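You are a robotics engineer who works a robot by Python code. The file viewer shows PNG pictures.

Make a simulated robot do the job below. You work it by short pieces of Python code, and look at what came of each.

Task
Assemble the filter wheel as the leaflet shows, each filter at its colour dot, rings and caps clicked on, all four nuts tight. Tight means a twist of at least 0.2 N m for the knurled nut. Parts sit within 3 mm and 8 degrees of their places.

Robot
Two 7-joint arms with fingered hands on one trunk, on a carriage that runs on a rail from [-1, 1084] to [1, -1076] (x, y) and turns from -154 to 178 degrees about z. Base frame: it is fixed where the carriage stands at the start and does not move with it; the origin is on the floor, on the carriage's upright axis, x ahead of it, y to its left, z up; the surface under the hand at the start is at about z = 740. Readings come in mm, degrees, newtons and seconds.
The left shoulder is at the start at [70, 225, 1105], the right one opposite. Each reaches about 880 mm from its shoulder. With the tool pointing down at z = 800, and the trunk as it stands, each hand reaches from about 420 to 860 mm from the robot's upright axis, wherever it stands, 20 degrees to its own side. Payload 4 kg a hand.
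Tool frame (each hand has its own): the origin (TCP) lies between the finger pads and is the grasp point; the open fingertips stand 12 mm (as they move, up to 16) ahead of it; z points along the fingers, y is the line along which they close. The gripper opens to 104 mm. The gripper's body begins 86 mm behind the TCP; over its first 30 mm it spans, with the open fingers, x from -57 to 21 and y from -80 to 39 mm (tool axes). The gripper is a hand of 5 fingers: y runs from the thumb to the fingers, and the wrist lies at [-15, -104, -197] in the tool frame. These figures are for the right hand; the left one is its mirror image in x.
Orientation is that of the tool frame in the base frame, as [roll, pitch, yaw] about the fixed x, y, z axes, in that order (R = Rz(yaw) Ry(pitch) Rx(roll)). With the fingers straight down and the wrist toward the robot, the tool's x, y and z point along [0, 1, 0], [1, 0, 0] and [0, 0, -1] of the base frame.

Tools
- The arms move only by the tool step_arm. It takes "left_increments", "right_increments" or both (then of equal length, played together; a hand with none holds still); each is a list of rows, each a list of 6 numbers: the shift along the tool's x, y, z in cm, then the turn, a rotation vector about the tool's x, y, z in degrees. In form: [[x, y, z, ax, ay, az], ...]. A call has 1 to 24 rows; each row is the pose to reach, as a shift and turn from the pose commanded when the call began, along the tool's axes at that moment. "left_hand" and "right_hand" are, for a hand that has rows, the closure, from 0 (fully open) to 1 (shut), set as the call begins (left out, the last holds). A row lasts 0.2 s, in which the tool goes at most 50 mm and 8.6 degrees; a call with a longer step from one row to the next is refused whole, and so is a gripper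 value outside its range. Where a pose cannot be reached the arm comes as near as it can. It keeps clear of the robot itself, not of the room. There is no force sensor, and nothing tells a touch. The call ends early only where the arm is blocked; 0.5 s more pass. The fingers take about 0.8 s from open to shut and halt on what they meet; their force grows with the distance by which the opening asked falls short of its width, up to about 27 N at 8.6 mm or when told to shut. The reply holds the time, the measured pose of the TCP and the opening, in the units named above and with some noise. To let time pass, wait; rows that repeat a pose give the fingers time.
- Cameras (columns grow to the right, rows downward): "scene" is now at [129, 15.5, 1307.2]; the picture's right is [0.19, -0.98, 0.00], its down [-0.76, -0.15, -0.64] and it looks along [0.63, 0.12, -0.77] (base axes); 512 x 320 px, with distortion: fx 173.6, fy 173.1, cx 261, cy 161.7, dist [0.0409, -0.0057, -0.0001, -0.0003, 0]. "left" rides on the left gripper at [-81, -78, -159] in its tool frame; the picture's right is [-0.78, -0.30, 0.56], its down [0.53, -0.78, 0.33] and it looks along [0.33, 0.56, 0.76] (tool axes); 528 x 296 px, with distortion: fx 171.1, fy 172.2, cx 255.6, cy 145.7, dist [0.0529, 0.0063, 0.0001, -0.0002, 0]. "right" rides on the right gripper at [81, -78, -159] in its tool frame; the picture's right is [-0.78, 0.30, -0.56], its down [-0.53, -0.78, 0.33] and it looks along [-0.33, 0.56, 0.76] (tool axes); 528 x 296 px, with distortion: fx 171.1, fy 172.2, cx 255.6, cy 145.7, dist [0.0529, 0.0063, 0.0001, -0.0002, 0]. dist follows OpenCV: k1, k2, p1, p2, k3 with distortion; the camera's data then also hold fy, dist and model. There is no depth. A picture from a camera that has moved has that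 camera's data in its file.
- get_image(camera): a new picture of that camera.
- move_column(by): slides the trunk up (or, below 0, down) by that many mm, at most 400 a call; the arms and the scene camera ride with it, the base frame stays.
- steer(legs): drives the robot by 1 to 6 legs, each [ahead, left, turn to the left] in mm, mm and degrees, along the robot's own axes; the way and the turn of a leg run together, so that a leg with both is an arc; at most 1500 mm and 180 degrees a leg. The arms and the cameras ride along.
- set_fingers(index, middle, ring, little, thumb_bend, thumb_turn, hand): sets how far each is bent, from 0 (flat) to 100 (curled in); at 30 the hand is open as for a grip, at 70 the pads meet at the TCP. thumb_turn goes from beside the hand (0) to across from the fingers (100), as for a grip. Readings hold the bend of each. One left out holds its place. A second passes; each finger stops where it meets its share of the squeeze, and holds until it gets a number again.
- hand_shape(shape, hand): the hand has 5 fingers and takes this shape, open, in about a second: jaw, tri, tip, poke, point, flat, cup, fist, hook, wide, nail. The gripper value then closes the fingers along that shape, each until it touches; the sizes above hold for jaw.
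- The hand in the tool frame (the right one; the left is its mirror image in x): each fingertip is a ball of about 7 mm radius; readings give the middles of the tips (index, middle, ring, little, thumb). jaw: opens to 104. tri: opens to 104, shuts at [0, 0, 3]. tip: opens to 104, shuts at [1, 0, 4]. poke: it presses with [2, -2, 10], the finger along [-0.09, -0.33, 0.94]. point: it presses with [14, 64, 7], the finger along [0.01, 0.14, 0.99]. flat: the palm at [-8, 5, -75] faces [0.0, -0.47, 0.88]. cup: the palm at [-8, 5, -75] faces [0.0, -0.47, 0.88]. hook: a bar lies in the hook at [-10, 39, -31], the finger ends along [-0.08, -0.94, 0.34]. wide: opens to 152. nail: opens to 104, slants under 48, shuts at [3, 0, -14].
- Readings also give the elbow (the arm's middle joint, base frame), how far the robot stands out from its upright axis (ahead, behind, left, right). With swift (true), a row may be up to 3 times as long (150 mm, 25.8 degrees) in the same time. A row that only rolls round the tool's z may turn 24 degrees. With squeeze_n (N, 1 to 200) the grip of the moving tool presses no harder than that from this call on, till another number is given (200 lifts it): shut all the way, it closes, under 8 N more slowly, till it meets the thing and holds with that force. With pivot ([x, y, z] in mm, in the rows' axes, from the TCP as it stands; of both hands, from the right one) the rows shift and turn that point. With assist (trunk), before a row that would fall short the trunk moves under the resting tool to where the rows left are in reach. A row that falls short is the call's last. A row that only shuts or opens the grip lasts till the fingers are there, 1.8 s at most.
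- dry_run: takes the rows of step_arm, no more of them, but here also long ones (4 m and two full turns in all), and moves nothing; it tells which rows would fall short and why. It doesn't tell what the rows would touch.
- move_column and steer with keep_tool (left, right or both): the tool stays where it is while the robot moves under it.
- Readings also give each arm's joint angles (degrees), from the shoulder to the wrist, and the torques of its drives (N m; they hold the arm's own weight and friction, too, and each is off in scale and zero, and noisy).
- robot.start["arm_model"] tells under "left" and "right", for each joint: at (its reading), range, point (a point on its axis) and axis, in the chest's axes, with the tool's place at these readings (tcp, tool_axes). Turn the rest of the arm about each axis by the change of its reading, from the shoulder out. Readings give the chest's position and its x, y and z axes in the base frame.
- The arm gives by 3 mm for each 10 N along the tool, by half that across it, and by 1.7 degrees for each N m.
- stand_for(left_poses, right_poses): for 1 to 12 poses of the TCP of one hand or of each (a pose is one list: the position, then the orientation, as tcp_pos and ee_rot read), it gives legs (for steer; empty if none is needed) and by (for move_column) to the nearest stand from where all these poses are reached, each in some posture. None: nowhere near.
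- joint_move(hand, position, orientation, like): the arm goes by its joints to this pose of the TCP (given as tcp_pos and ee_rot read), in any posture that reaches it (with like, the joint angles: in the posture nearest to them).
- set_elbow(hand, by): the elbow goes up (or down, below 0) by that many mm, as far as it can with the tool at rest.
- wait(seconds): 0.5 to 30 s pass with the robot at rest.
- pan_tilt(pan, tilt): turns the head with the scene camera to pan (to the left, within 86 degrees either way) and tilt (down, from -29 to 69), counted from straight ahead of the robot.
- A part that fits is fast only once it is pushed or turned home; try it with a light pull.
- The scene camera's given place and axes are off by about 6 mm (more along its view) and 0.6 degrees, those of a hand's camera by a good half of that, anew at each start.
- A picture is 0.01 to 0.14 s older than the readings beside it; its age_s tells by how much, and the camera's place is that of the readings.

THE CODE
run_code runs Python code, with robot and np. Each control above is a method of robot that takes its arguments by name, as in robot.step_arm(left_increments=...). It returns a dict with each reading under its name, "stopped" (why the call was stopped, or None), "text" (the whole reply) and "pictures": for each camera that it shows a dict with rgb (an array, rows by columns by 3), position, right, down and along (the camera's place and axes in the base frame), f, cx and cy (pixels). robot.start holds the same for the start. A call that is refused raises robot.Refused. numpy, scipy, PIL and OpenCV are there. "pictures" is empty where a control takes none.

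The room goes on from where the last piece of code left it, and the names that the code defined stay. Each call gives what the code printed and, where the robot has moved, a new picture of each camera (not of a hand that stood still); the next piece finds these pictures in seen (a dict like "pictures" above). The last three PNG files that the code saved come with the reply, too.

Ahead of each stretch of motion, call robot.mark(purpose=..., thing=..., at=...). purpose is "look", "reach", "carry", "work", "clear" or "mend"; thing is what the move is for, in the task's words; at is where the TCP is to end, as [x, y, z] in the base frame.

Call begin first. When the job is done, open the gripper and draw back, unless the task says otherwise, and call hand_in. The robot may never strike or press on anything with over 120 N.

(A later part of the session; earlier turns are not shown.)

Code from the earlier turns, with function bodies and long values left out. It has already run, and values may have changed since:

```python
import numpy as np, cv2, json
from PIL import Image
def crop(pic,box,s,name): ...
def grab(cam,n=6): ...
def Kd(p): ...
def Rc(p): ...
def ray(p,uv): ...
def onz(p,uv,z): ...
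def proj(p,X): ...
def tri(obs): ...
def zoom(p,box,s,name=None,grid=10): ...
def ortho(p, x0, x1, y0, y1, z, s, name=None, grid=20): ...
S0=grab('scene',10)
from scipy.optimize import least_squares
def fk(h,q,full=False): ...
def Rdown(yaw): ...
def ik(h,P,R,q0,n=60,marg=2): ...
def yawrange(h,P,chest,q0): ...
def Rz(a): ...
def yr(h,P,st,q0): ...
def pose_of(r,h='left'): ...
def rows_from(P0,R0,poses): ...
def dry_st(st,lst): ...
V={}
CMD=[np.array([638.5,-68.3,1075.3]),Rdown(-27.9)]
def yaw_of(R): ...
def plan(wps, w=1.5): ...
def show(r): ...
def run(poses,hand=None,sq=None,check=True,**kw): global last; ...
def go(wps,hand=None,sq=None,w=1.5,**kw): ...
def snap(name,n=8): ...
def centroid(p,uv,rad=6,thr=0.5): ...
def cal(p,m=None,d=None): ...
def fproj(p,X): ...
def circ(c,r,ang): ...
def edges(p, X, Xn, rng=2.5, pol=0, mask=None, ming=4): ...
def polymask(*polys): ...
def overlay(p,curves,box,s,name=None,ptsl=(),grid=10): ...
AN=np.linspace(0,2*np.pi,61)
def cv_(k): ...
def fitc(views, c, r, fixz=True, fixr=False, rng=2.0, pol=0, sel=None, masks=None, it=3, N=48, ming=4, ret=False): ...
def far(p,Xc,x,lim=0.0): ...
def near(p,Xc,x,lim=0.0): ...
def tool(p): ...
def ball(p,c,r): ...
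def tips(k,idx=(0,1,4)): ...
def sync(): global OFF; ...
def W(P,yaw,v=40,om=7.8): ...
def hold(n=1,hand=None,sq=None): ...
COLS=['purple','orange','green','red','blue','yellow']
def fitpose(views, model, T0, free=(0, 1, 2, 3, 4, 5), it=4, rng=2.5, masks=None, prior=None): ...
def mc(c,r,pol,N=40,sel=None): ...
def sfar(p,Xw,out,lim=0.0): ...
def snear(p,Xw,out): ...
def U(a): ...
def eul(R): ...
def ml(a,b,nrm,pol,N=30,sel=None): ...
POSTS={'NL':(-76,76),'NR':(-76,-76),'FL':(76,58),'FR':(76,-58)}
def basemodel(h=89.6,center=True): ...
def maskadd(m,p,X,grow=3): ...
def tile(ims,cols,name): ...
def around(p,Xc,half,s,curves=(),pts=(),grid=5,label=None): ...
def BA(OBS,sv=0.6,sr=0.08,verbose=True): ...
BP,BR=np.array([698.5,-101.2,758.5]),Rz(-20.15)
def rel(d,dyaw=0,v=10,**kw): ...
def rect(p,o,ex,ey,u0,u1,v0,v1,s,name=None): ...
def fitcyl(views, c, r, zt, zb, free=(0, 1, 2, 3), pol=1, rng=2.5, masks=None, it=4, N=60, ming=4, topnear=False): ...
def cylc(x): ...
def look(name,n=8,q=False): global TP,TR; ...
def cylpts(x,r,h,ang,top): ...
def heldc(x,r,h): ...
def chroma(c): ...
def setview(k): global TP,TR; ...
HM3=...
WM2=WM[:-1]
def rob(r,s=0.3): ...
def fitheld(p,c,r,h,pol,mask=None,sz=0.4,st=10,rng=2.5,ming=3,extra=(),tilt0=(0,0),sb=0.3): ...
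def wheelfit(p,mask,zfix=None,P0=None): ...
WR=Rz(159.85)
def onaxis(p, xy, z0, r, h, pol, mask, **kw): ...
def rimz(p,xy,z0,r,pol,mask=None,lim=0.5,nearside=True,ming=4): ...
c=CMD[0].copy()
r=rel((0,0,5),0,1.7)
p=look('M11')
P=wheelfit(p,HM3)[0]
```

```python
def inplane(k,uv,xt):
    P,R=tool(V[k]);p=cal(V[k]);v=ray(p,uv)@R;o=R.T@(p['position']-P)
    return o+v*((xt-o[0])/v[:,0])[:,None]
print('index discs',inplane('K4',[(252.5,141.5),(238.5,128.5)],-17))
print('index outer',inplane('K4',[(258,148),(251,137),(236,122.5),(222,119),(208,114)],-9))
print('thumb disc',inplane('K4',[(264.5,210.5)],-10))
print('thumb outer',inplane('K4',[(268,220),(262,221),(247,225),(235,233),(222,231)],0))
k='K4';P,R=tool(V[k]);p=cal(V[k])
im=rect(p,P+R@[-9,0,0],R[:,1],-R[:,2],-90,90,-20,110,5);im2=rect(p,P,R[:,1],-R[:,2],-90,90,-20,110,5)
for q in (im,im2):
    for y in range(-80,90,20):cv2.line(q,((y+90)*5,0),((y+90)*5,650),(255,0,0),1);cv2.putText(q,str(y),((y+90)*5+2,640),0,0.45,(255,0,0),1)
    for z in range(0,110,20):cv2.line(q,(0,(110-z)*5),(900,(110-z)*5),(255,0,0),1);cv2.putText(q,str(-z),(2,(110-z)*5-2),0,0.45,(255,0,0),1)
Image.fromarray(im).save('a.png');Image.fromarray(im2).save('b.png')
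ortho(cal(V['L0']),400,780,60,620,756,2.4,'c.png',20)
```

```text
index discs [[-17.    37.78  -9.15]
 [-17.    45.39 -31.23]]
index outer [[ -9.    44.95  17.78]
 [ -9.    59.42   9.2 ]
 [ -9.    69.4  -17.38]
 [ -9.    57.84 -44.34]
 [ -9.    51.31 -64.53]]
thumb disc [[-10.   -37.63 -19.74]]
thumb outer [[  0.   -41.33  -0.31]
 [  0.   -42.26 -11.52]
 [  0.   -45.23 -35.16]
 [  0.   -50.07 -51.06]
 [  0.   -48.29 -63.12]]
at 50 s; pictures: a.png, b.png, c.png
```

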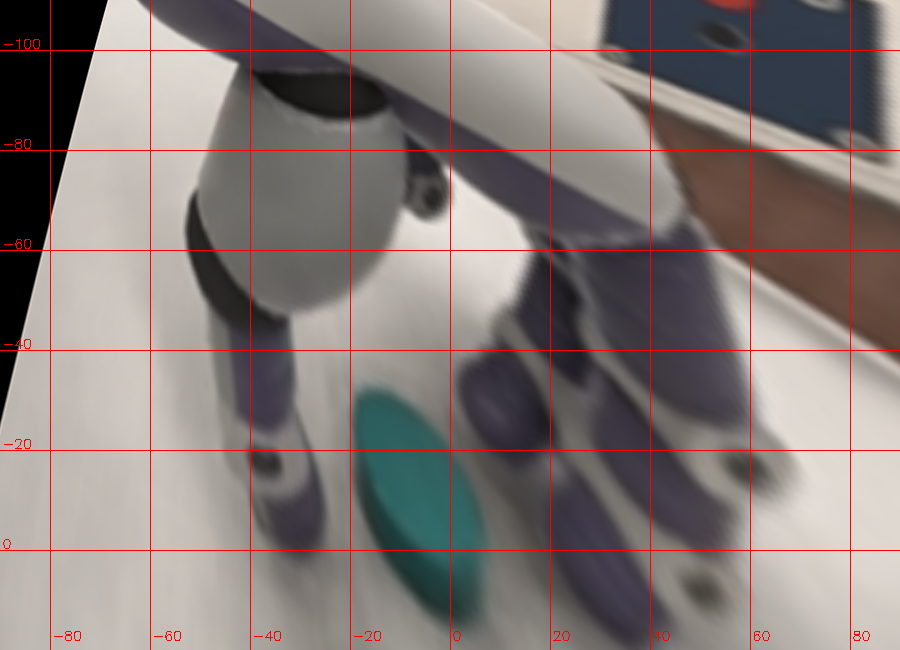

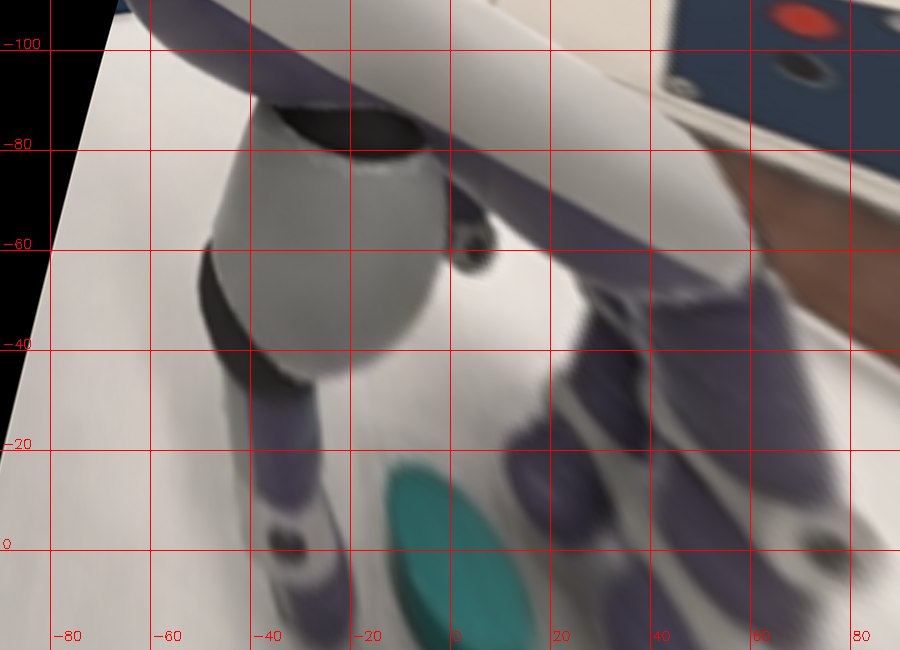

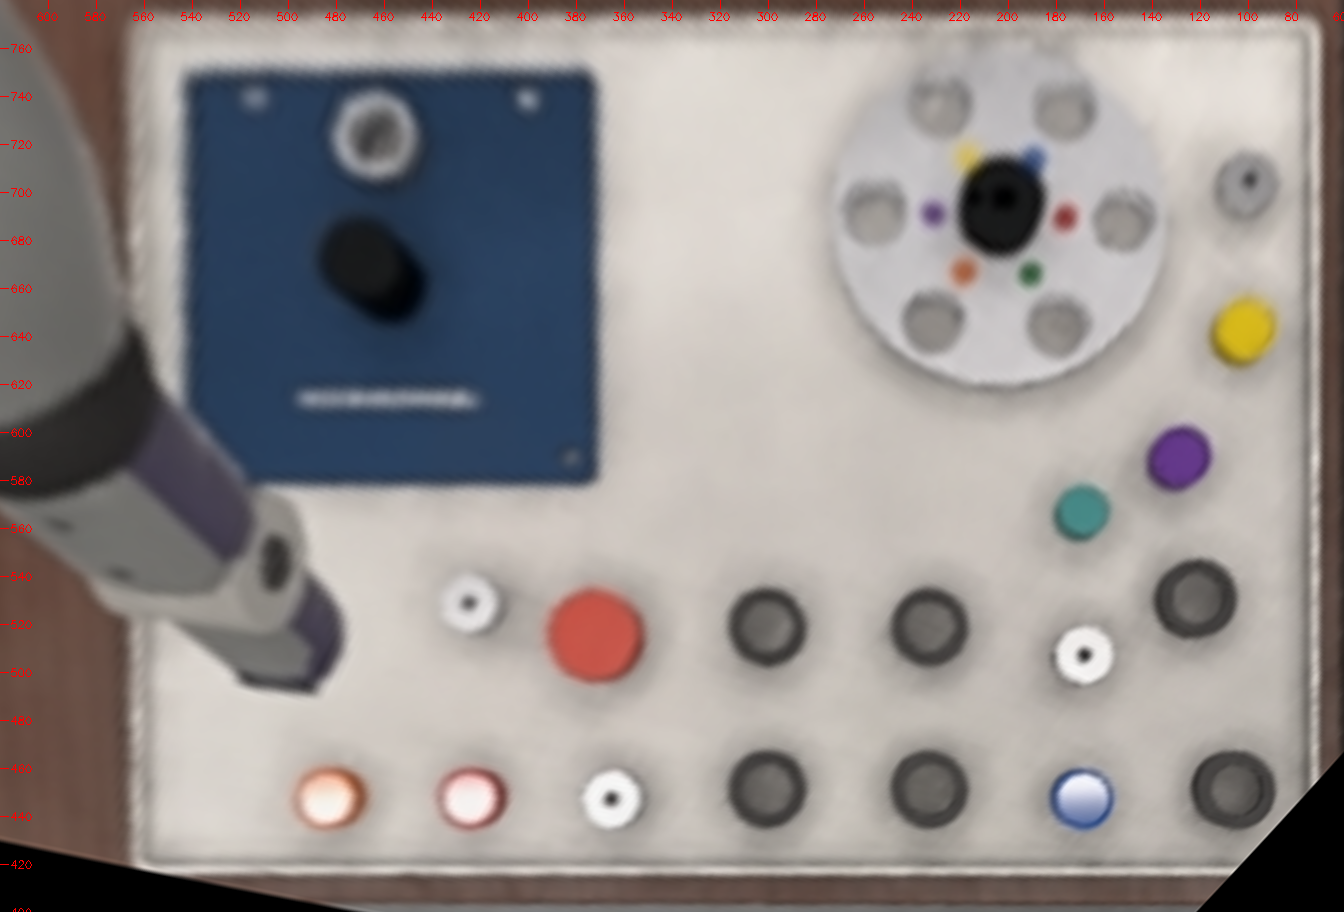

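```python
print('ring disc',inplane('K4',[(212,161)],17))
def handpts(w):
    t=w/2+7.5;pts=[]
    def seg(a,b,r0,r1):
        for s in np.linspace(0,1,8):pts.append(np.r_[np.array(a)*(1-s)+np.array(b)*s,r0*(1-s)+r1*s])
    for x in(-9,9):
        seg((x,t,3.5),(x,t+10.5,-9),7,8);seg((x,t+10.5,-9),(x,45+(t-28)*0.65,-31),8,9);seg((x,45+(t-28)*0.65,-31),(x,35,-70),9,10)
    seg((0,-t-1,2.5),(0,-t-8,-20),9,10);seg((0,-t-8,-20),(0,-42-(t-28)*0.5,-55),10,13)
    seg((27,33,-68),(26,15,-30),9,9);seg((26,15,-30),(25,-8,-42),9,8);seg((44,28,-78),(40,12,-45),9,8);seg((40,12,-45),(38,-8,-52),8,8)
    return np.array(pts)
def clear(P,yaw,w,obs):
    H=handpts(w);Q=H[:,:3]@Rdown(yaw).T+P;best=(99,'')
    for nm,x,y,r,zt in obs:
        dr=np.hypot(Q[:,0]-x,Q[:,1]-y)-r;dz=Q[:,2]-zt
        d=np.where((dr>0)&(dz>0),np.hypot(dr,dz),np.maximum(dr,dz))-H[:,3]
        if d.min()<best[0]:best=(d.min(),nm)
    return best
WP=np.array([698.9,-100.7,771.0])
def pocket(c,P=None,R=None): return (WP if P is None else P)+(WR if R is None else R)@(52.2*U(60*COLS.index(c)))
def wobs(c,rn):
    o=[('hub',WP[0],WP[1],17,787),('cap',WP[0],WP[1],11,799)]
    for n,ab in POSTS.items():
        q=BP+BR@np.r_[ab,0];o+=[(n,q[0],q[1],7,806),(n,q[0],q[1],3,828)]
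    return o+[(k,*pocket(k)[:2],rn,782) for k in COLS if k!=c]
for c in COLS:
    for w,rn in((34,12.5),(42,16.3)):
        print(c,w,' '.join('%d:%.0f'%(y,clear(pocket(c)+[0,0,12.5],y,w,wobs(c,rn))[0]) for y in range(-110,111,10)))
PARTS={'orange':(447,483),'red':(447,424),'blue':(447,169),'purple':(590.5,127.8),'yellow':(643.9,100.5),'ring1':(531.2,121),'ring2':(451,106),'ring3':(451,232),'ring4':(451,300),'ring5':(519,232),'ring6':(519,300),'nut1':(703.9,100.6),'nut2':(507.4,168),'nut3':(447,365),'nut4':(528.5,424),'cap':(515,371)}
print('green',onz(S0,(154,154),756),'orange',onz(S0,(156.7,173.6),756),'red',onz(S0,(171.2,176),756))
```

```text
ring disc [[ 17.    21.76 -41.66]]
purple 34 -110:4 -100:2 -90:2 -80:4 -70:2 -60:1 -50:-3 -40:-5 -30:-5 -20:-3 -10:-5 0:-5 10:-3 20:1 30:2 40:4 50:2 60:2 70:4 80:7 90:5 100:4 110:5
purple 42 -110:-2 -100:-4 -90:-3 -80:-2 -70:-3 -60:-4 -50:-5 -40:-7 -30:-8 -20:-5 -10:-8 0:-7 10:-5 20:-4 30:-3 40:-2 50:-3 60:-4 70:-2 80:1 90:-2 100:-3 110:-2
orange 34 -110:5 -100:7 -90:5 -80:4 -70:5 -60:7 -50:4 -40:2 -30:2 -20:4 -10:2 0:1 10:-3 20:-5 30:-5 40:-3 50:-5 60:-5 70:-3 80:1 90:2 100:4 110:2
orange 42 -110:3 -100:1 -90:-2 -80:-3 -70:-2 -60:1 -50:-2 -40:-4 -30:-3 -20:-2 -10:-3 0:-4 10:-5 20:-7 30:-8 40:-5 50:-8 60:-7 70:-5 80:-4 90:-3 100:-2 110:-3
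green 34 -110:-1 -100:0 -90:-1 -80:-2 -70:-1 -60:-1 -50:-5 -40:-3 -30:-4 -20:-5 -10:-1 0:5 10:4 20:2 30:2 40:4 50:2 60:1 70:-3 80:-5 90:-5 100:-3 110:-5
green 42 -110:-1 -100:-1 -90:-4 -80:-6 -70:-4 -60:-2 -50:-7 -40:-6 -30:-6 -20:-7 -10:-2 0:1 10:-2 20:-4 30:-3 40:-2 50:-3 60:-4 70:-5 80:-7 90:-8 100:-5 110:-8
red 34 -110:4 -100:6 -90:5 -80:4 -70:5 -60:7 -50:5 -40:1 -30:-1 -20:-2 -10:-1 0:1 10:5 20:7 30:5 40:4 50:5 60:5 70:4 80:2 90:2 100:4 110:2
red 42 -110:-2 -100:1 -90:-2 -80:-3 -70:-2 -60:1 -50:3 -40:-1 -30:-4 -20:-6 -10:-4 0:-1 10:3 20:1 30:-2 40:-3 50:-2 60:1 70:-2 80:-4 90:-3 100:-2 110:-3
blue 34 -110:-3 -100:1 -90:1 -80:-2 -70:1 -60:2 -50:4 -40:4 -30:-2 -20:-5 -10:-3 0:-4 10:-5 20:-1 30:-1 40:-2 50:-1 60:1 70:5 80:7 90:5 100:4 110:5
blue 42 -110:-5 -100:-4 -90:-3 -80:-2 -70:-3 -60:-4 -50:-2 -40:1 -30:-3 -20:-8 -10:-5 0:-7 10:-7 20:-1 30:-4 40:-6 50:-4 60:-1 70:3 80:1 90:-2 100:-3 110:-2
yellow 34 -110:-3 -100:-5 -90:-5 -80:-3 -70:-5 -60:-5 -50:-3 -40:1 -30:2 -20:4 -10:2 0:2 10:4 20:7 30:5 40:4 50:5 60:5 70:5 80:1 90:-1 100:-2 110:-1
yellow 42 -110:-5 -100:-7 -90:-8 -80:-5 -70:-8 -60:-7 -50:-5 -40:-4 -30:-3 -20:-2 -10:-3 0:-4 10:-2 20:1 30:-2 40:-3 50:-2 60:1 70:3 80:-1 90:-4 100:-6 110:-4
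green [531.77 554.28 756.  ] orange [441.3  485.91 756.  ] red [441.28 426.37 756.  ]
at 50 s; pictures: none, as the robot has not moved
```

```python
OFF=np.array([0.,-0.3,0.5])
def hv(w): return float(np.clip(1-w/102.5,0,1))
robot.mark(purpose='reach',thing='green filter',at=[537,549,758.5])
wp=[(CMD[0]+[0,0,3],CMD[1],3),W((697,-100,856),-15,30),W((660,40,856),-10,45),W((540,520,830),10,45),W((535,547,790),10,22)]
r=go(wp,hand=hv(42),sq=200)
p=look('G1');sync()
zoom(p,(200,110,360,260),7,'a.png');ortho(p,410,640,400,600,756,4.5,'b.png')
```

```text
t 54.8 tcp [535.6 546.  789.8] yaw 9.7 rot [-179.7, 0.1, 99.7] cmd [535.  547.3 789.5] w 42.8  
G1 true [535.06 544.92 789.55] yaw 9.62 tilt [-0.14 -0.1 ] true-cmd [ 0.06 -2.38  0.05] dz 0.57
at 55 s; pictures: scene, left, a.png, b.png
```

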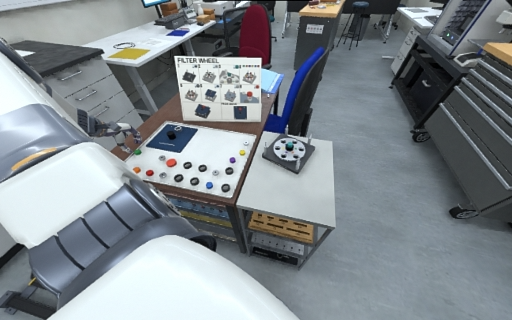

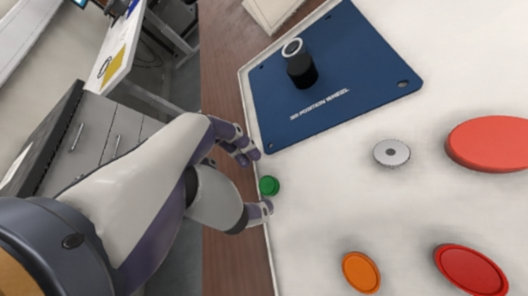

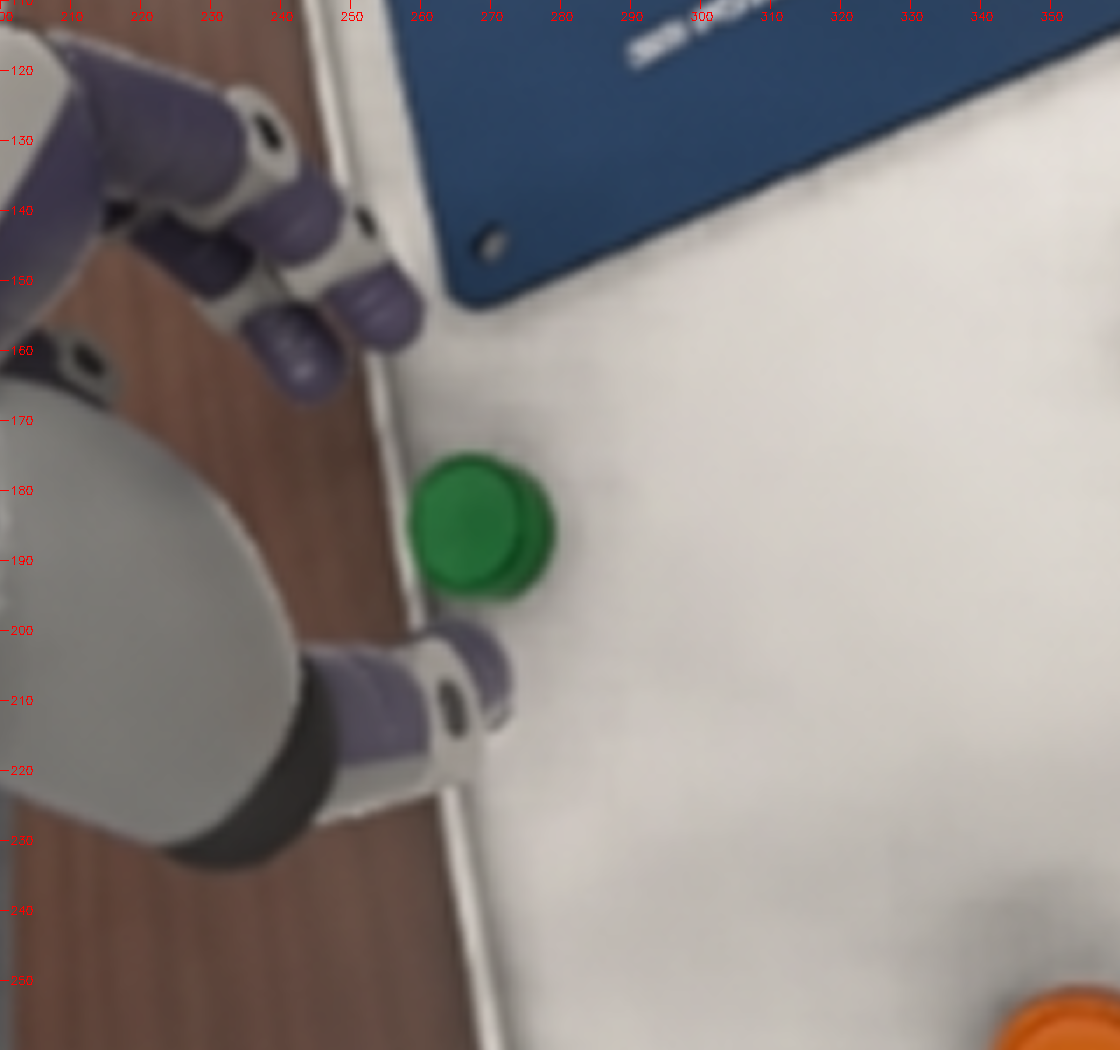

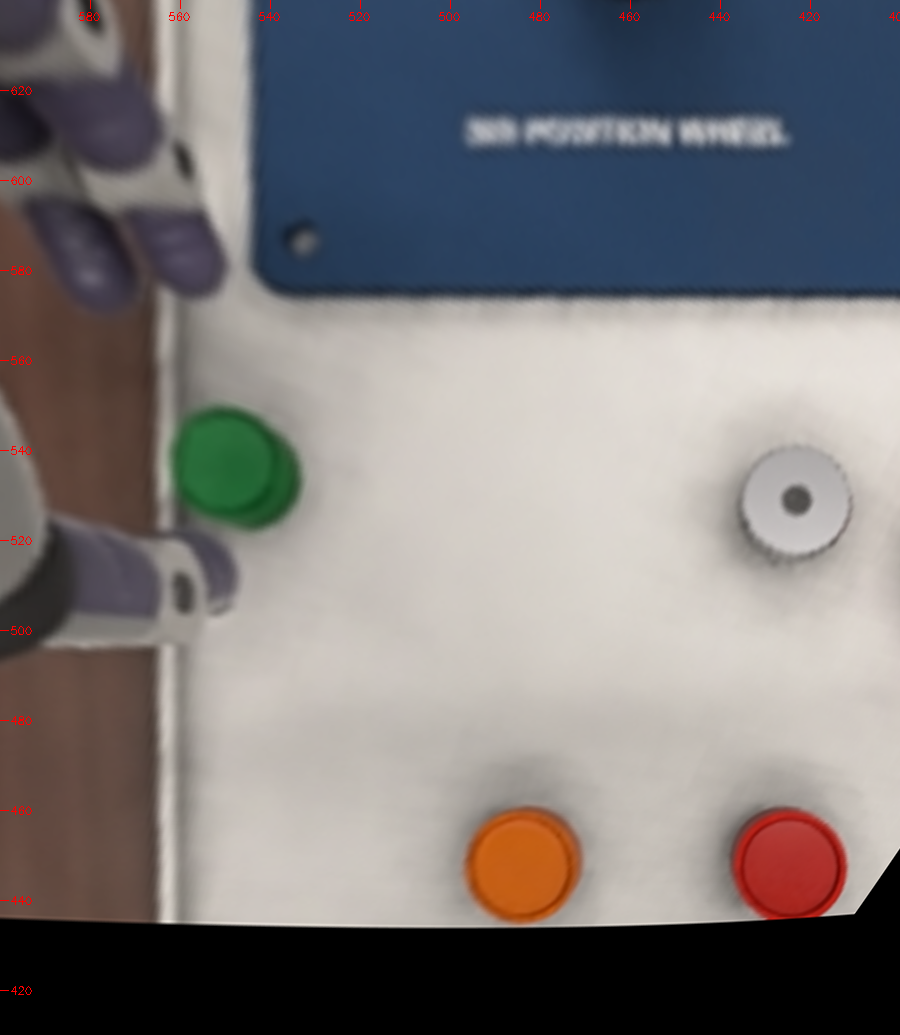

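```python
FC={'green':(35,105,50),'orange':(200,95,20),'purple':(100,45,135),'yellow':(215,180,25),'blue':(40,75,170),'red':(170,35,35)}
HM4=polymask([(0,190),(55,192),(180,108),(210,110),(240,121),(256,140),(264,156),(258,164),(250,170),(236,170),(236,186),(245,199),(262,195),(275,198),(276,215),(270,224),(245,228),(235,236),(215,233),(190,222),(160,280),(125,296),(0,296)])
x,i,e=fitcyl([p],(537.5,550),12.4,756,745,free=(0,1),pol=chroma(FC['green']),masks=[HM4]);print(x,i)
for k,c in (('orange',(448,484)),('red',(447.5,425))):print(k,fitcyl([p],c,12.4,756,745,free=(0,1),pol=chroma(FC[k]))[:2])
print(fitcyl([p],(529,423),12,759,745,free=(0,1,2),pol=0)[:2])
def descend(c,yaw,z,oy=1.5,ox=0.5):
    tg=np.array([c[0],c[1],0.])-Rdown(yaw)@[ox,oy,0]
    yw=yaw+(yaw_of(CMD[1])-yaw_of(TR))
    return go([W(tg+[0,0,z+17],yw,14),W(tg+[0,0,z],yw,8)],w=1)
r=descend(x,-8,760)
p=look('G2');sync()
x,i,e=fitcyl([p],x,12.4,756,745,free=(0,1),pol=chroma(FC['green']),masks=[HM4]);print(x,i,TR.T@(np.r_[x[:2],750.5]-TP))
overlay(p,cylc(x)+tips('G2'),(220,130,320,220),9,'a.png',e)
```

```text
[537.74 550.68  12.4  756.   745.  ] (56, 0.55)
orange (array([447.32, 484.24,  12.4 , 756.  , 745.  ]), (52, 0.26))
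red (array([447.24, 424.34,  12.4 , 756.  , 745.  ]), (29, 0.1))
(array([529.91, 422.58,  10.59, 759.  , 745.  ]), (54, 0.36))
t 56.2 tcp [536.7 553.4 761.4] yaw -7.5 rot [-179.8, 0.0, 82.5] cmd [536.12 552.77 759.95] w 42.8  
G2 true [535.1  553.37 760.88] yaw -7.51 tilt [-0.15 -0.01] true-cmd [-1.02  0.6   0.93] dz 1.22
[536.29 552.43  12.4  756.   745.  ] (56, 0.22) [-0.77  1.33 10.37]
at 56 s; pictures: scene, left, a.png
```

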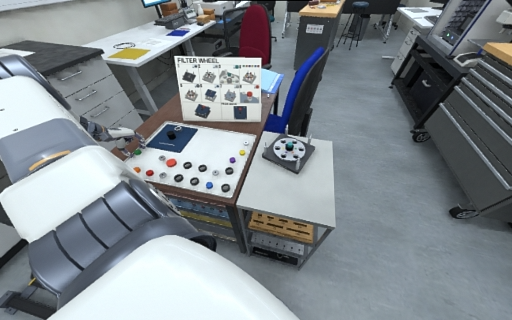

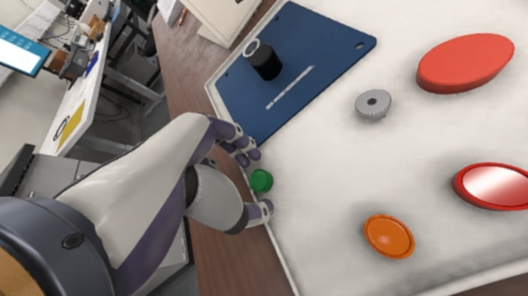

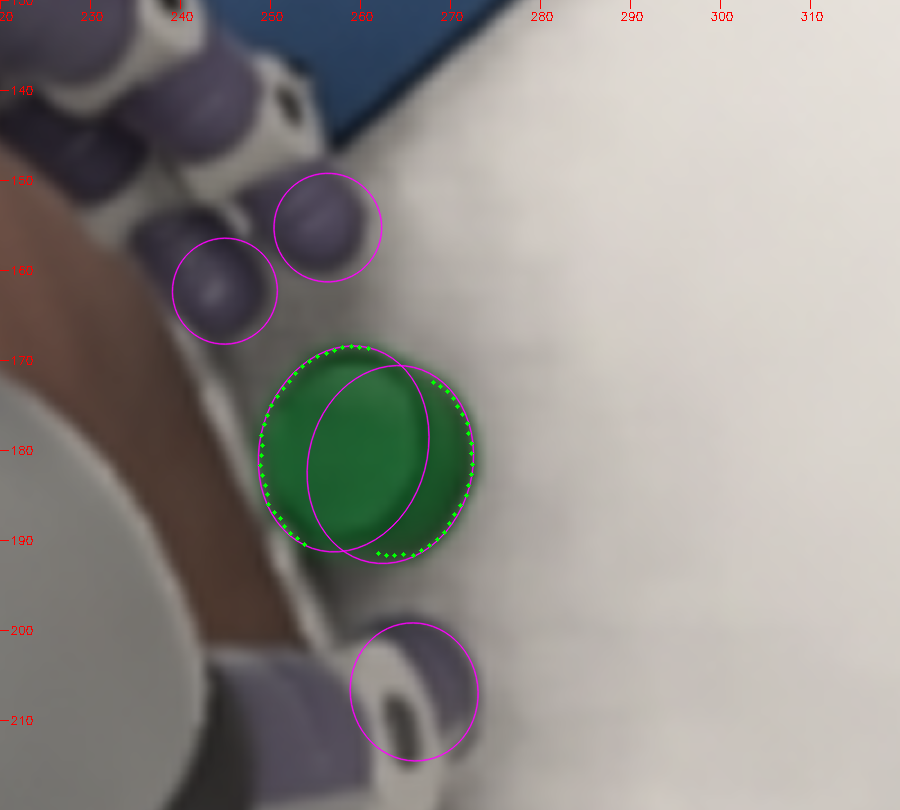

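```python
c=CMD[0]+CMD[1]@[-1.0,0,1.2]
r=run([(c,CMD[1])],hand=1.0,sq=6,check=False)
if r['left_gripper_width']>27: r=hold(1,1.0,6)
print(r['left_fingertips'])
p=look('G3');sync()
THUMB2=polymask([(236,192),(252,190),(259,186.5),(267,188),(273,194),(273,208),(236,215)])
x,i,e=fitheld(p,np.r_[TP[:2]+U(-8)[:2]*1.5,750.5],12.4,11,chroma(FC['green']),THUMB2,st=2);print(x,i,TR.T@(x[:3]-TP))
HZ=TP[2]-750.5
overlay(p,heldc(x,12.4,11)+tips('G3'),(230,150,290,210),13,'a.png',e)
```

```text
t 56.9 tcp [537.  551.8 759.3] yaw -7.4 rot [-179.8, 0.0, 82.6] cmd [535.99 551.78 758.75] w 28.5  
t 57.7 tcp [537.  552.1 759.5] yaw -7.4 rot [-179.8, 0.0, 82.6] cmd [535.99 551.78 758.75] w 19.0  
[[-9.4, 16.6, 4.0], [8.1, 15.5, 3.7], [25.4, -7.2, -56.5], [36.3, -7.9, -62.9], [-0.4, -17.7, 3.2]]
G3 true [536.72 552.95 759.23] yaw -7.39 tilt [-0.2   0.09] true-cmd [0.73 1.17 0.49] dz 0.62
[538.06 552.57 750.45   0.1    0.23  -0.29] (59, 0.07) [-0.22  1.42  8.77]
at 58 s; pictures: scene, left, a.png
```

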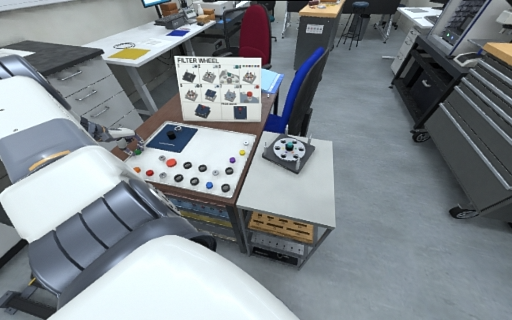

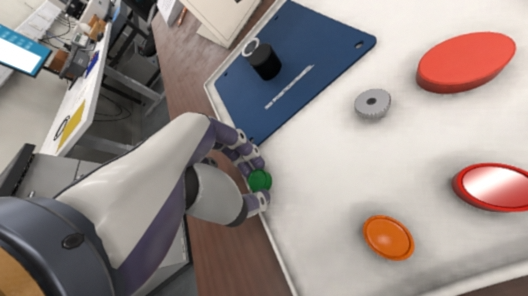

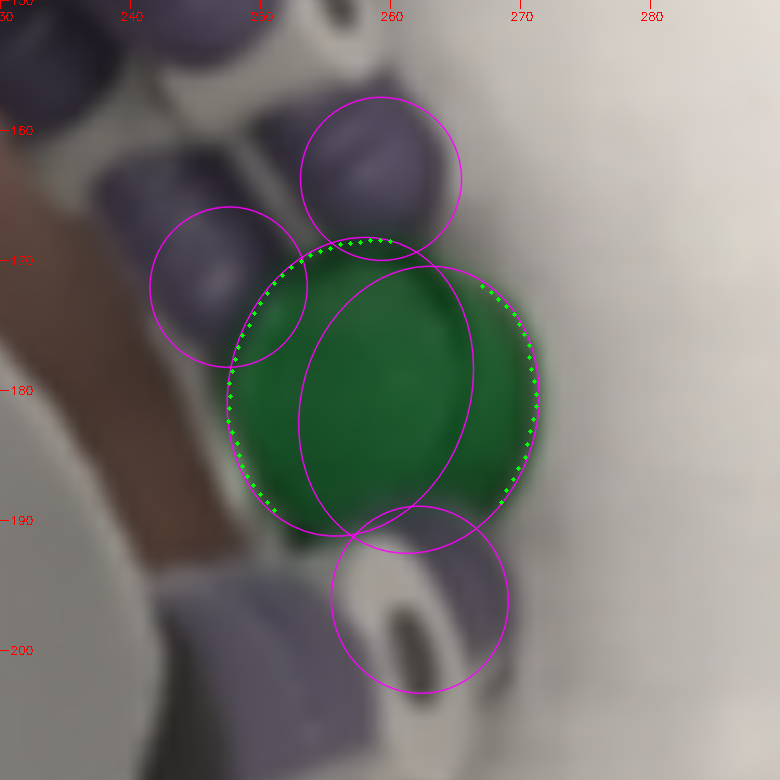

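```python
HELD=TR.T@(x[:3]-TP)
def carry(c,yaw,zh,via=()):
    tg=np.array([c[0],c[1],0.])-Rdown(yaw)@[HELD[0],HELD[1],0];s=CMD[0];y0=yaw_of(CMD[1])
    d=tg-np.r_[s[:2],0];L=np.linalg.norm(d);u=d/L
    f=max(0.25,1-230/L)
    wp=[(s+[0,0,14],CMD[1],12),(np.r_[(s+u*L*min(0.15,f/2))[:2],815],y0+(yaw-y0)*0.12,35),(np.r_[(s+u*L*f)[:2],857],y0+(yaw-y0)*f,44),W(tg+[0,0,857],yaw,42),W(tg+[0,0,zh],yaw,20)]
    return go(wp)
robot.mark(purpose='carry',thing='green filter to its pocket',at=list(pocket('green')+[0,0,13]))
OFF=np.array([0.2,-0.3,0.0])
r=carry(pocket('green'),0,797)
p=look('G4');sync();print(r['left_fingertips'])
x,i,e=fitheld(p,TP+TR@HELD,12.4,11,chroma(FC['green']),THUMB2,st=4);print(x,i,TR.T@(x[:3]-TP))
overlay(p,heldc(x,12.4,11)+[m_[0]@WR.T+WP for m_ in WM2],(170,100,350,270),6.5,'a.png',e)
```

```text
t 63.6 tcp [ 706.3 -150.4  796.6] yaw 0.3 rot [180.0, 0.1, 90.3] cmd [ 706.21 -151.62  797.  ] w 17.7  
G4 true [ 705.93 -151.16  796.21] yaw 0.15 tilt [-0.02 -0.06] true-cmd [-0.28  0.46 -0.79] dz 0.92
[[-7.9, 16.4, 4.4], [7.9, 14.8, 3.7], [24.9, -5.4, -64.1], [36.6, -5.8, -68.2], [-0.4, -17.7, 3.2]]
[ 707.04 -152.43  787.4     2.09    0.52   -0.24] (59, 0.2) [-1.27  1.11  8.81]
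at 64 s; pictures: scene, left, a.png
```

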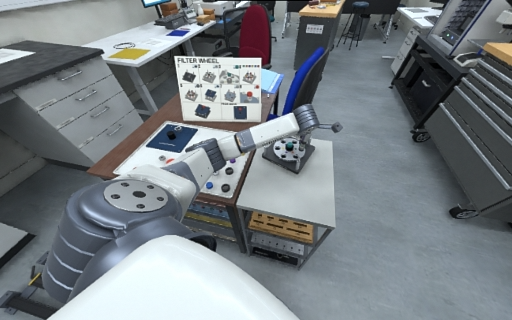

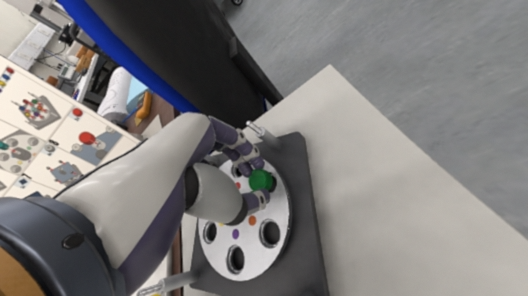

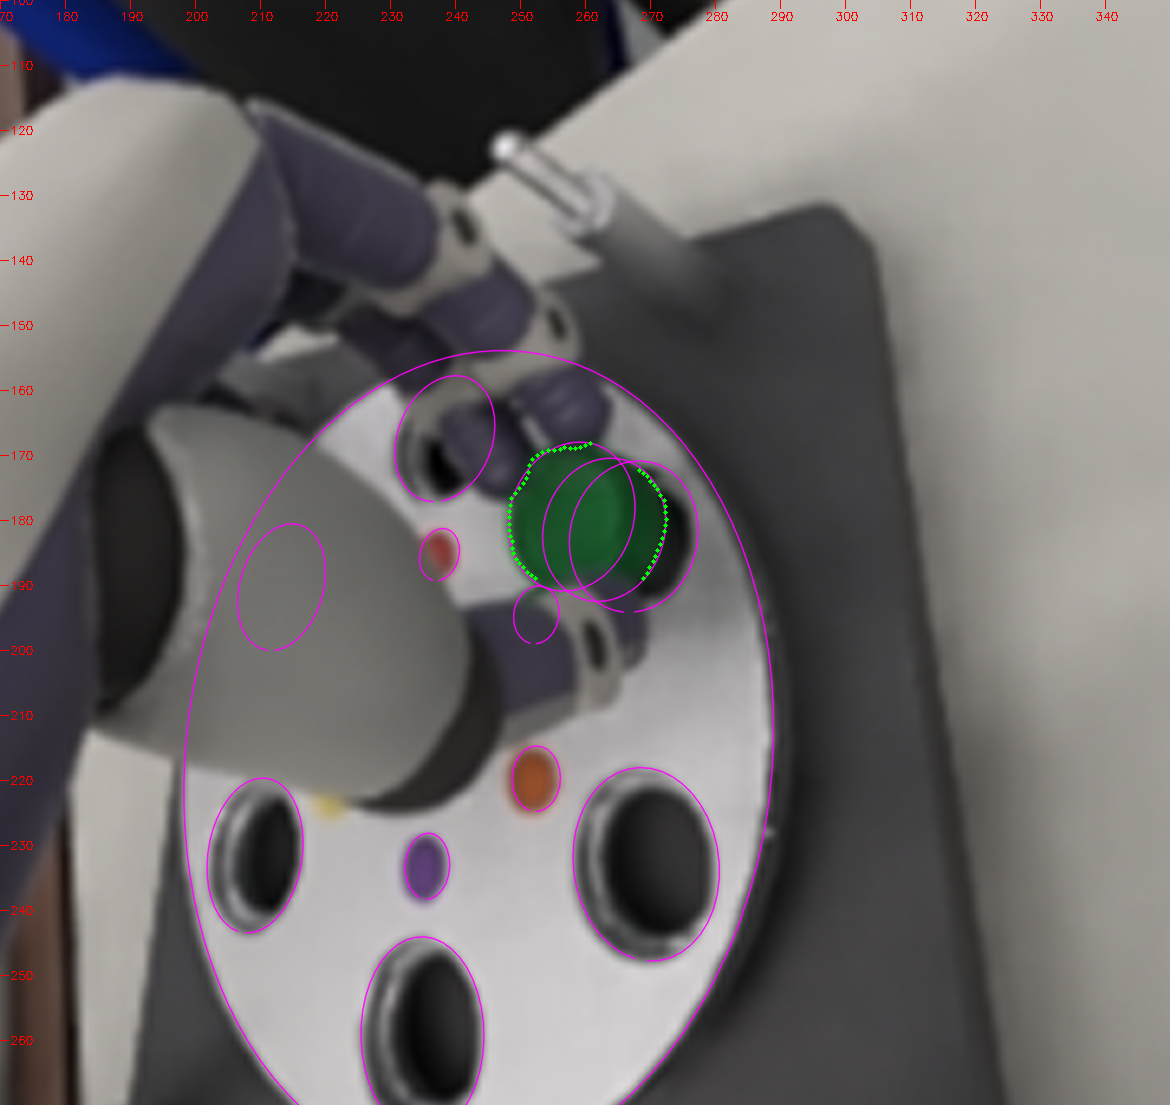

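```python
HM5=polymask([(0,190),(55,192),(180,108),(210,110),(244,124),(260,145),(267,160),(270,168),(275,176),(275,188),(272,203),(267,212),(248,218),(238,227),(222,227),(185,215),(160,280),(125,296),(0,296)])
DONE={}  # colour -> radius, top height over wheel
def wheelfit2(p,mask=None,zfix=None,show=None):
    mk=HM5 if mask is None else mask
    for c,(rr,hh) in DONE.items():
        q=pocket(c);mk=maskadd(mk,p,np.r_[circ(q,rr,AN),circ(q+[0,0,hh],rr,AN)],2)
    mk=maskadd(mk,p,np.r_[circ(WP,17.3,AN),circ(WP+[0,0,16],17.3,AN),circ(WP+[0,0,28],11,AN)],1)
    for n,ab in POSTS.items():
        q=BP+BR@np.r_[ab,0];mk=maskadd(mk,p,np.r_[circ(q,7,AN),circ(q+[0,0,48],7,AN),circ(q+[0,0,70],3,AN)],2)
    P0=WP.copy()
    if zfix:P0[2]=zfix
    P,R,i,e=fitpose([p],WM3,(P0,WR),free=(0,1,5) if zfix else (0,1,2,5),masks=[mk]);return P,R,i,e
WM3=[mc(52.2*U(60*i),13.6,1) for i in range(6)]+[mc(27.7*U(60*i),5.15,chroma(FC[COLS[i]]),24) for i in range(6)]+[mc((0,0,0),70.25,-1,140)]
def align(p,c,r_,h_,pol,mask=THUMB2,name='a.png',**kw):
    x,i,e=fitheld(p,TP+TR@HELD,r_,h_,pol,mask,st=3,**kw)
    P,R,i2,e2=wheelfit2(p);P1,R1,_,_=wheelfit2(p,zfix=WP[2])
    q=pocket(c,P,R);q1=pocket(c,P1,R1);bot=cylpts(x,0,h_,np.zeros(1),False)[0]
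    print('held',x,i,TR.T@(x[:3]-TP));print('wheel',P,'%.2f'%eul(R)[2],i2,'pocket-bottom',q-bot,q1-bot)
    overlay(p,heldc(x,r_,h_)+[m_[0]@R.T+P for m_ in WM3],(190,115,350,255),7,name,e+e2)
    return (q+q1)/2-bot,x
d,x=align(p,'green',12.4,11,chroma(FC['green']))
r=rel((d[0],d[1],d[2]+2.0),0,4)
p=look('G5');d,x=align(p,'green',12.4,11,chroma(FC['green']),name='b.png')
```

```text
held [ 707.03 -152.41  787.4     1.41    0.19   -0.24] (59, 0.19) [-1.25  1.1   8.81]
wheel [698.93 -99.53 770.42] 160.02 (237, 0.195) pocket-bottom [  1.     1.35 -11.49] [  0.98   0.92 -10.9 ]
t 64.7 tcp [ 706.  -150.6  788.7] yaw 0.3 rot [180.0, 0.1, 90.3] cmd [ 707.2  -150.48  787.81] w 18.5  
G5 true [ 707.54 -150.73  788.57] yaw 0.20 tilt [-0.1  -0.14] true-cmd [ 0.34 -0.24  0.76] dz 0.31
held [ 708.62 -151.77  779.77    0.74   -0.6    -0.19] (59, 0.17) [-1.02  1.09  8.8 ]
wheel [699.88 -99.72 770.25] 159.79 (230, 0.186) pocket-bottom [ 0.08  0.54 -4.02] [ 0.08 -0.01 -3.27]
at 65 s; pictures: scene, left, a.png, b.png
```

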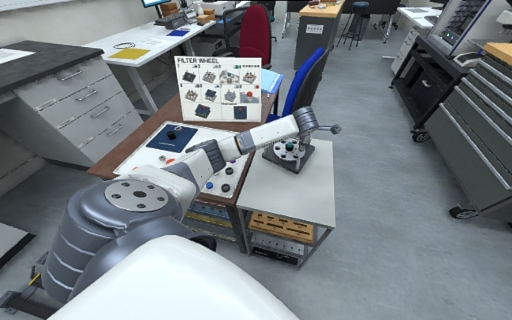

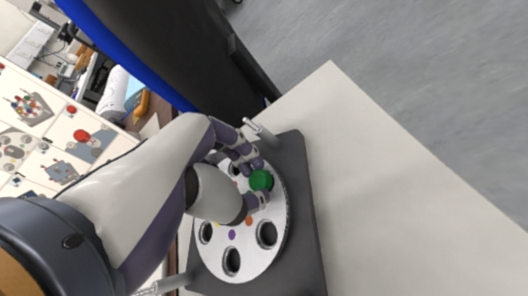

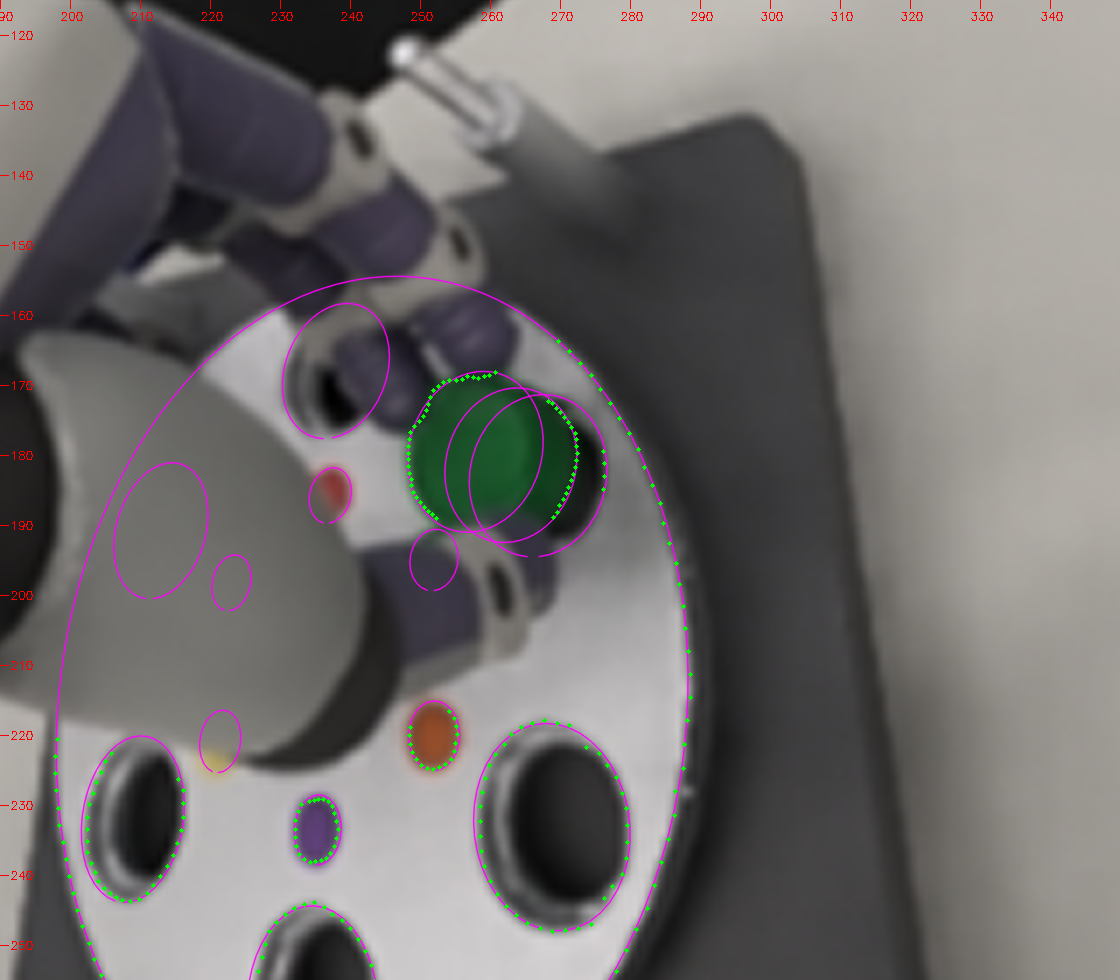

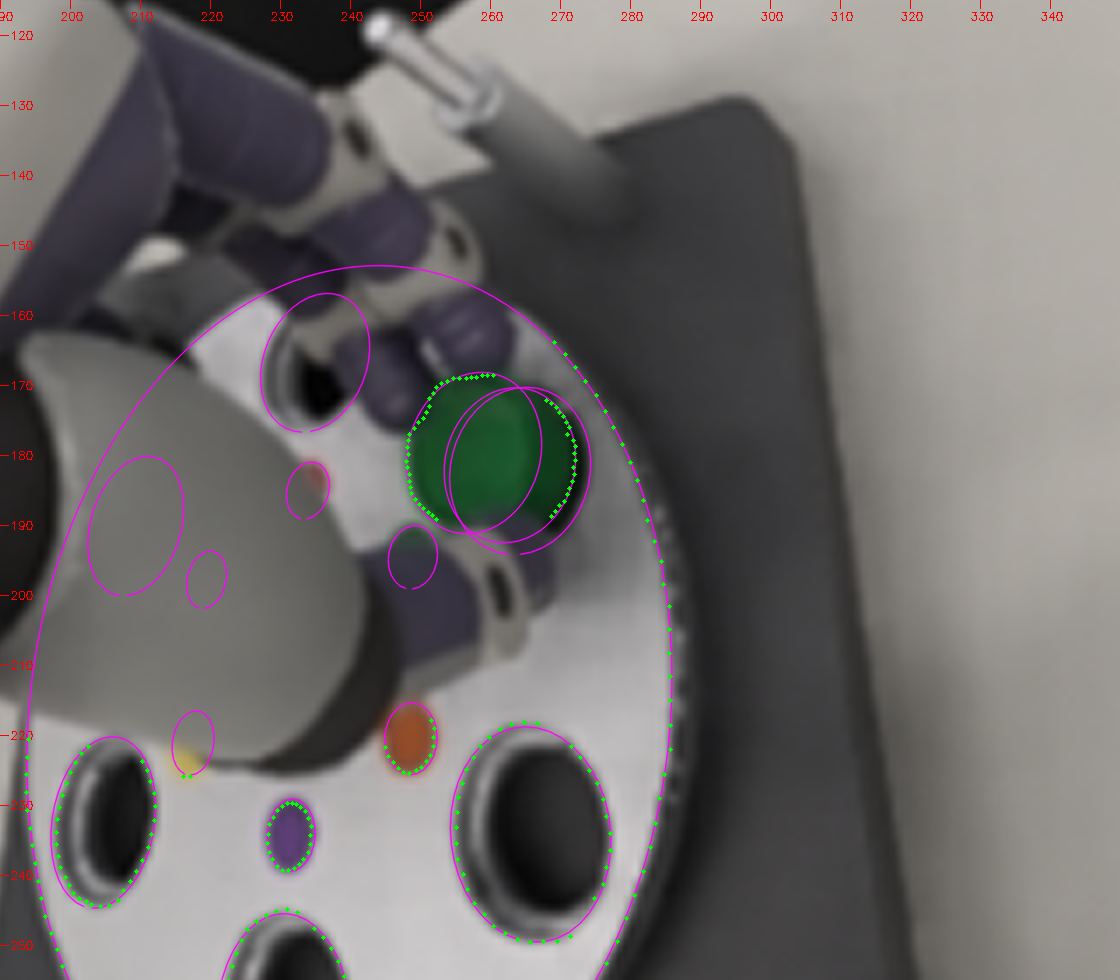

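```python
r=rel((0.1,0.25,-5.0),0,2.5)
p=look('G6');d,x=align(p,'green',12.4,11,chroma(FC['green']),name='a.png');print(r['left_fingertips'])
r=hold(1,hv(33),200)
p=look('G7');P,R,i,e=wheelfit2(p);q=pocket('green',P,R)
z,lat,x,e=onaxis(p,q[:2],q[2]+1,12.4,11,chroma(FC['green']),HM4);print('filter top over wheel',z+5.5-P[2],lat)
overlay(p,[circ(q,13.3,AN),circ(np.r_[q[:2],z+5.5],12.4,AN)],(230,150,295,210),13,'b.png',e)
```

```text
t 66.0 tcp [ 707.4 -151.5  783.8] yaw 0.3 rot [180.0, 0.1, 90.3] cmd [ 707.3  -150.23  782.81] w 18.9  
G6 true [ 707.01 -151.58  783.46] yaw 0.10 tilt [-0.09 -0.08] true-cmd [-0.29 -1.35  0.65] dz 0.79
held [ 708.87 -151.92  774.59   -2.12    0.6    -0.59] (58, 0.14) [-0.32  1.87  8.87]
wheel [ 699.35 -100.68  770.45] 160.46 (235, 0.193) pocket-bottom [0.01 0.11 1.36] [-0.02 -0.31  1.91]
[[-8.1, 16.1, 2.8], [7.9, 14.8, 3.7], [24.5, -4.9, -62.4], [37.0, -6.7, -68.8], [-0.4, -17.7, 3.2]]
t 67.4 tcp [ 707.2 -151.4  783.6] yaw 0.3 rot [180.0, 0.1, 90.3] cmd [ 707.3  -150.23  782.81] w 36.6  
G7 true [ 706.86 -151.57  783.33] yaw 0.09 tilt [-0.08 -0.07] true-cmd [-0.44 -1.33  0.52] dz 0.63
filter top over wheel 10.068987553178545 0.3859171035885494
at 67 s; pictures: scene, left, a.png, b.png
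```

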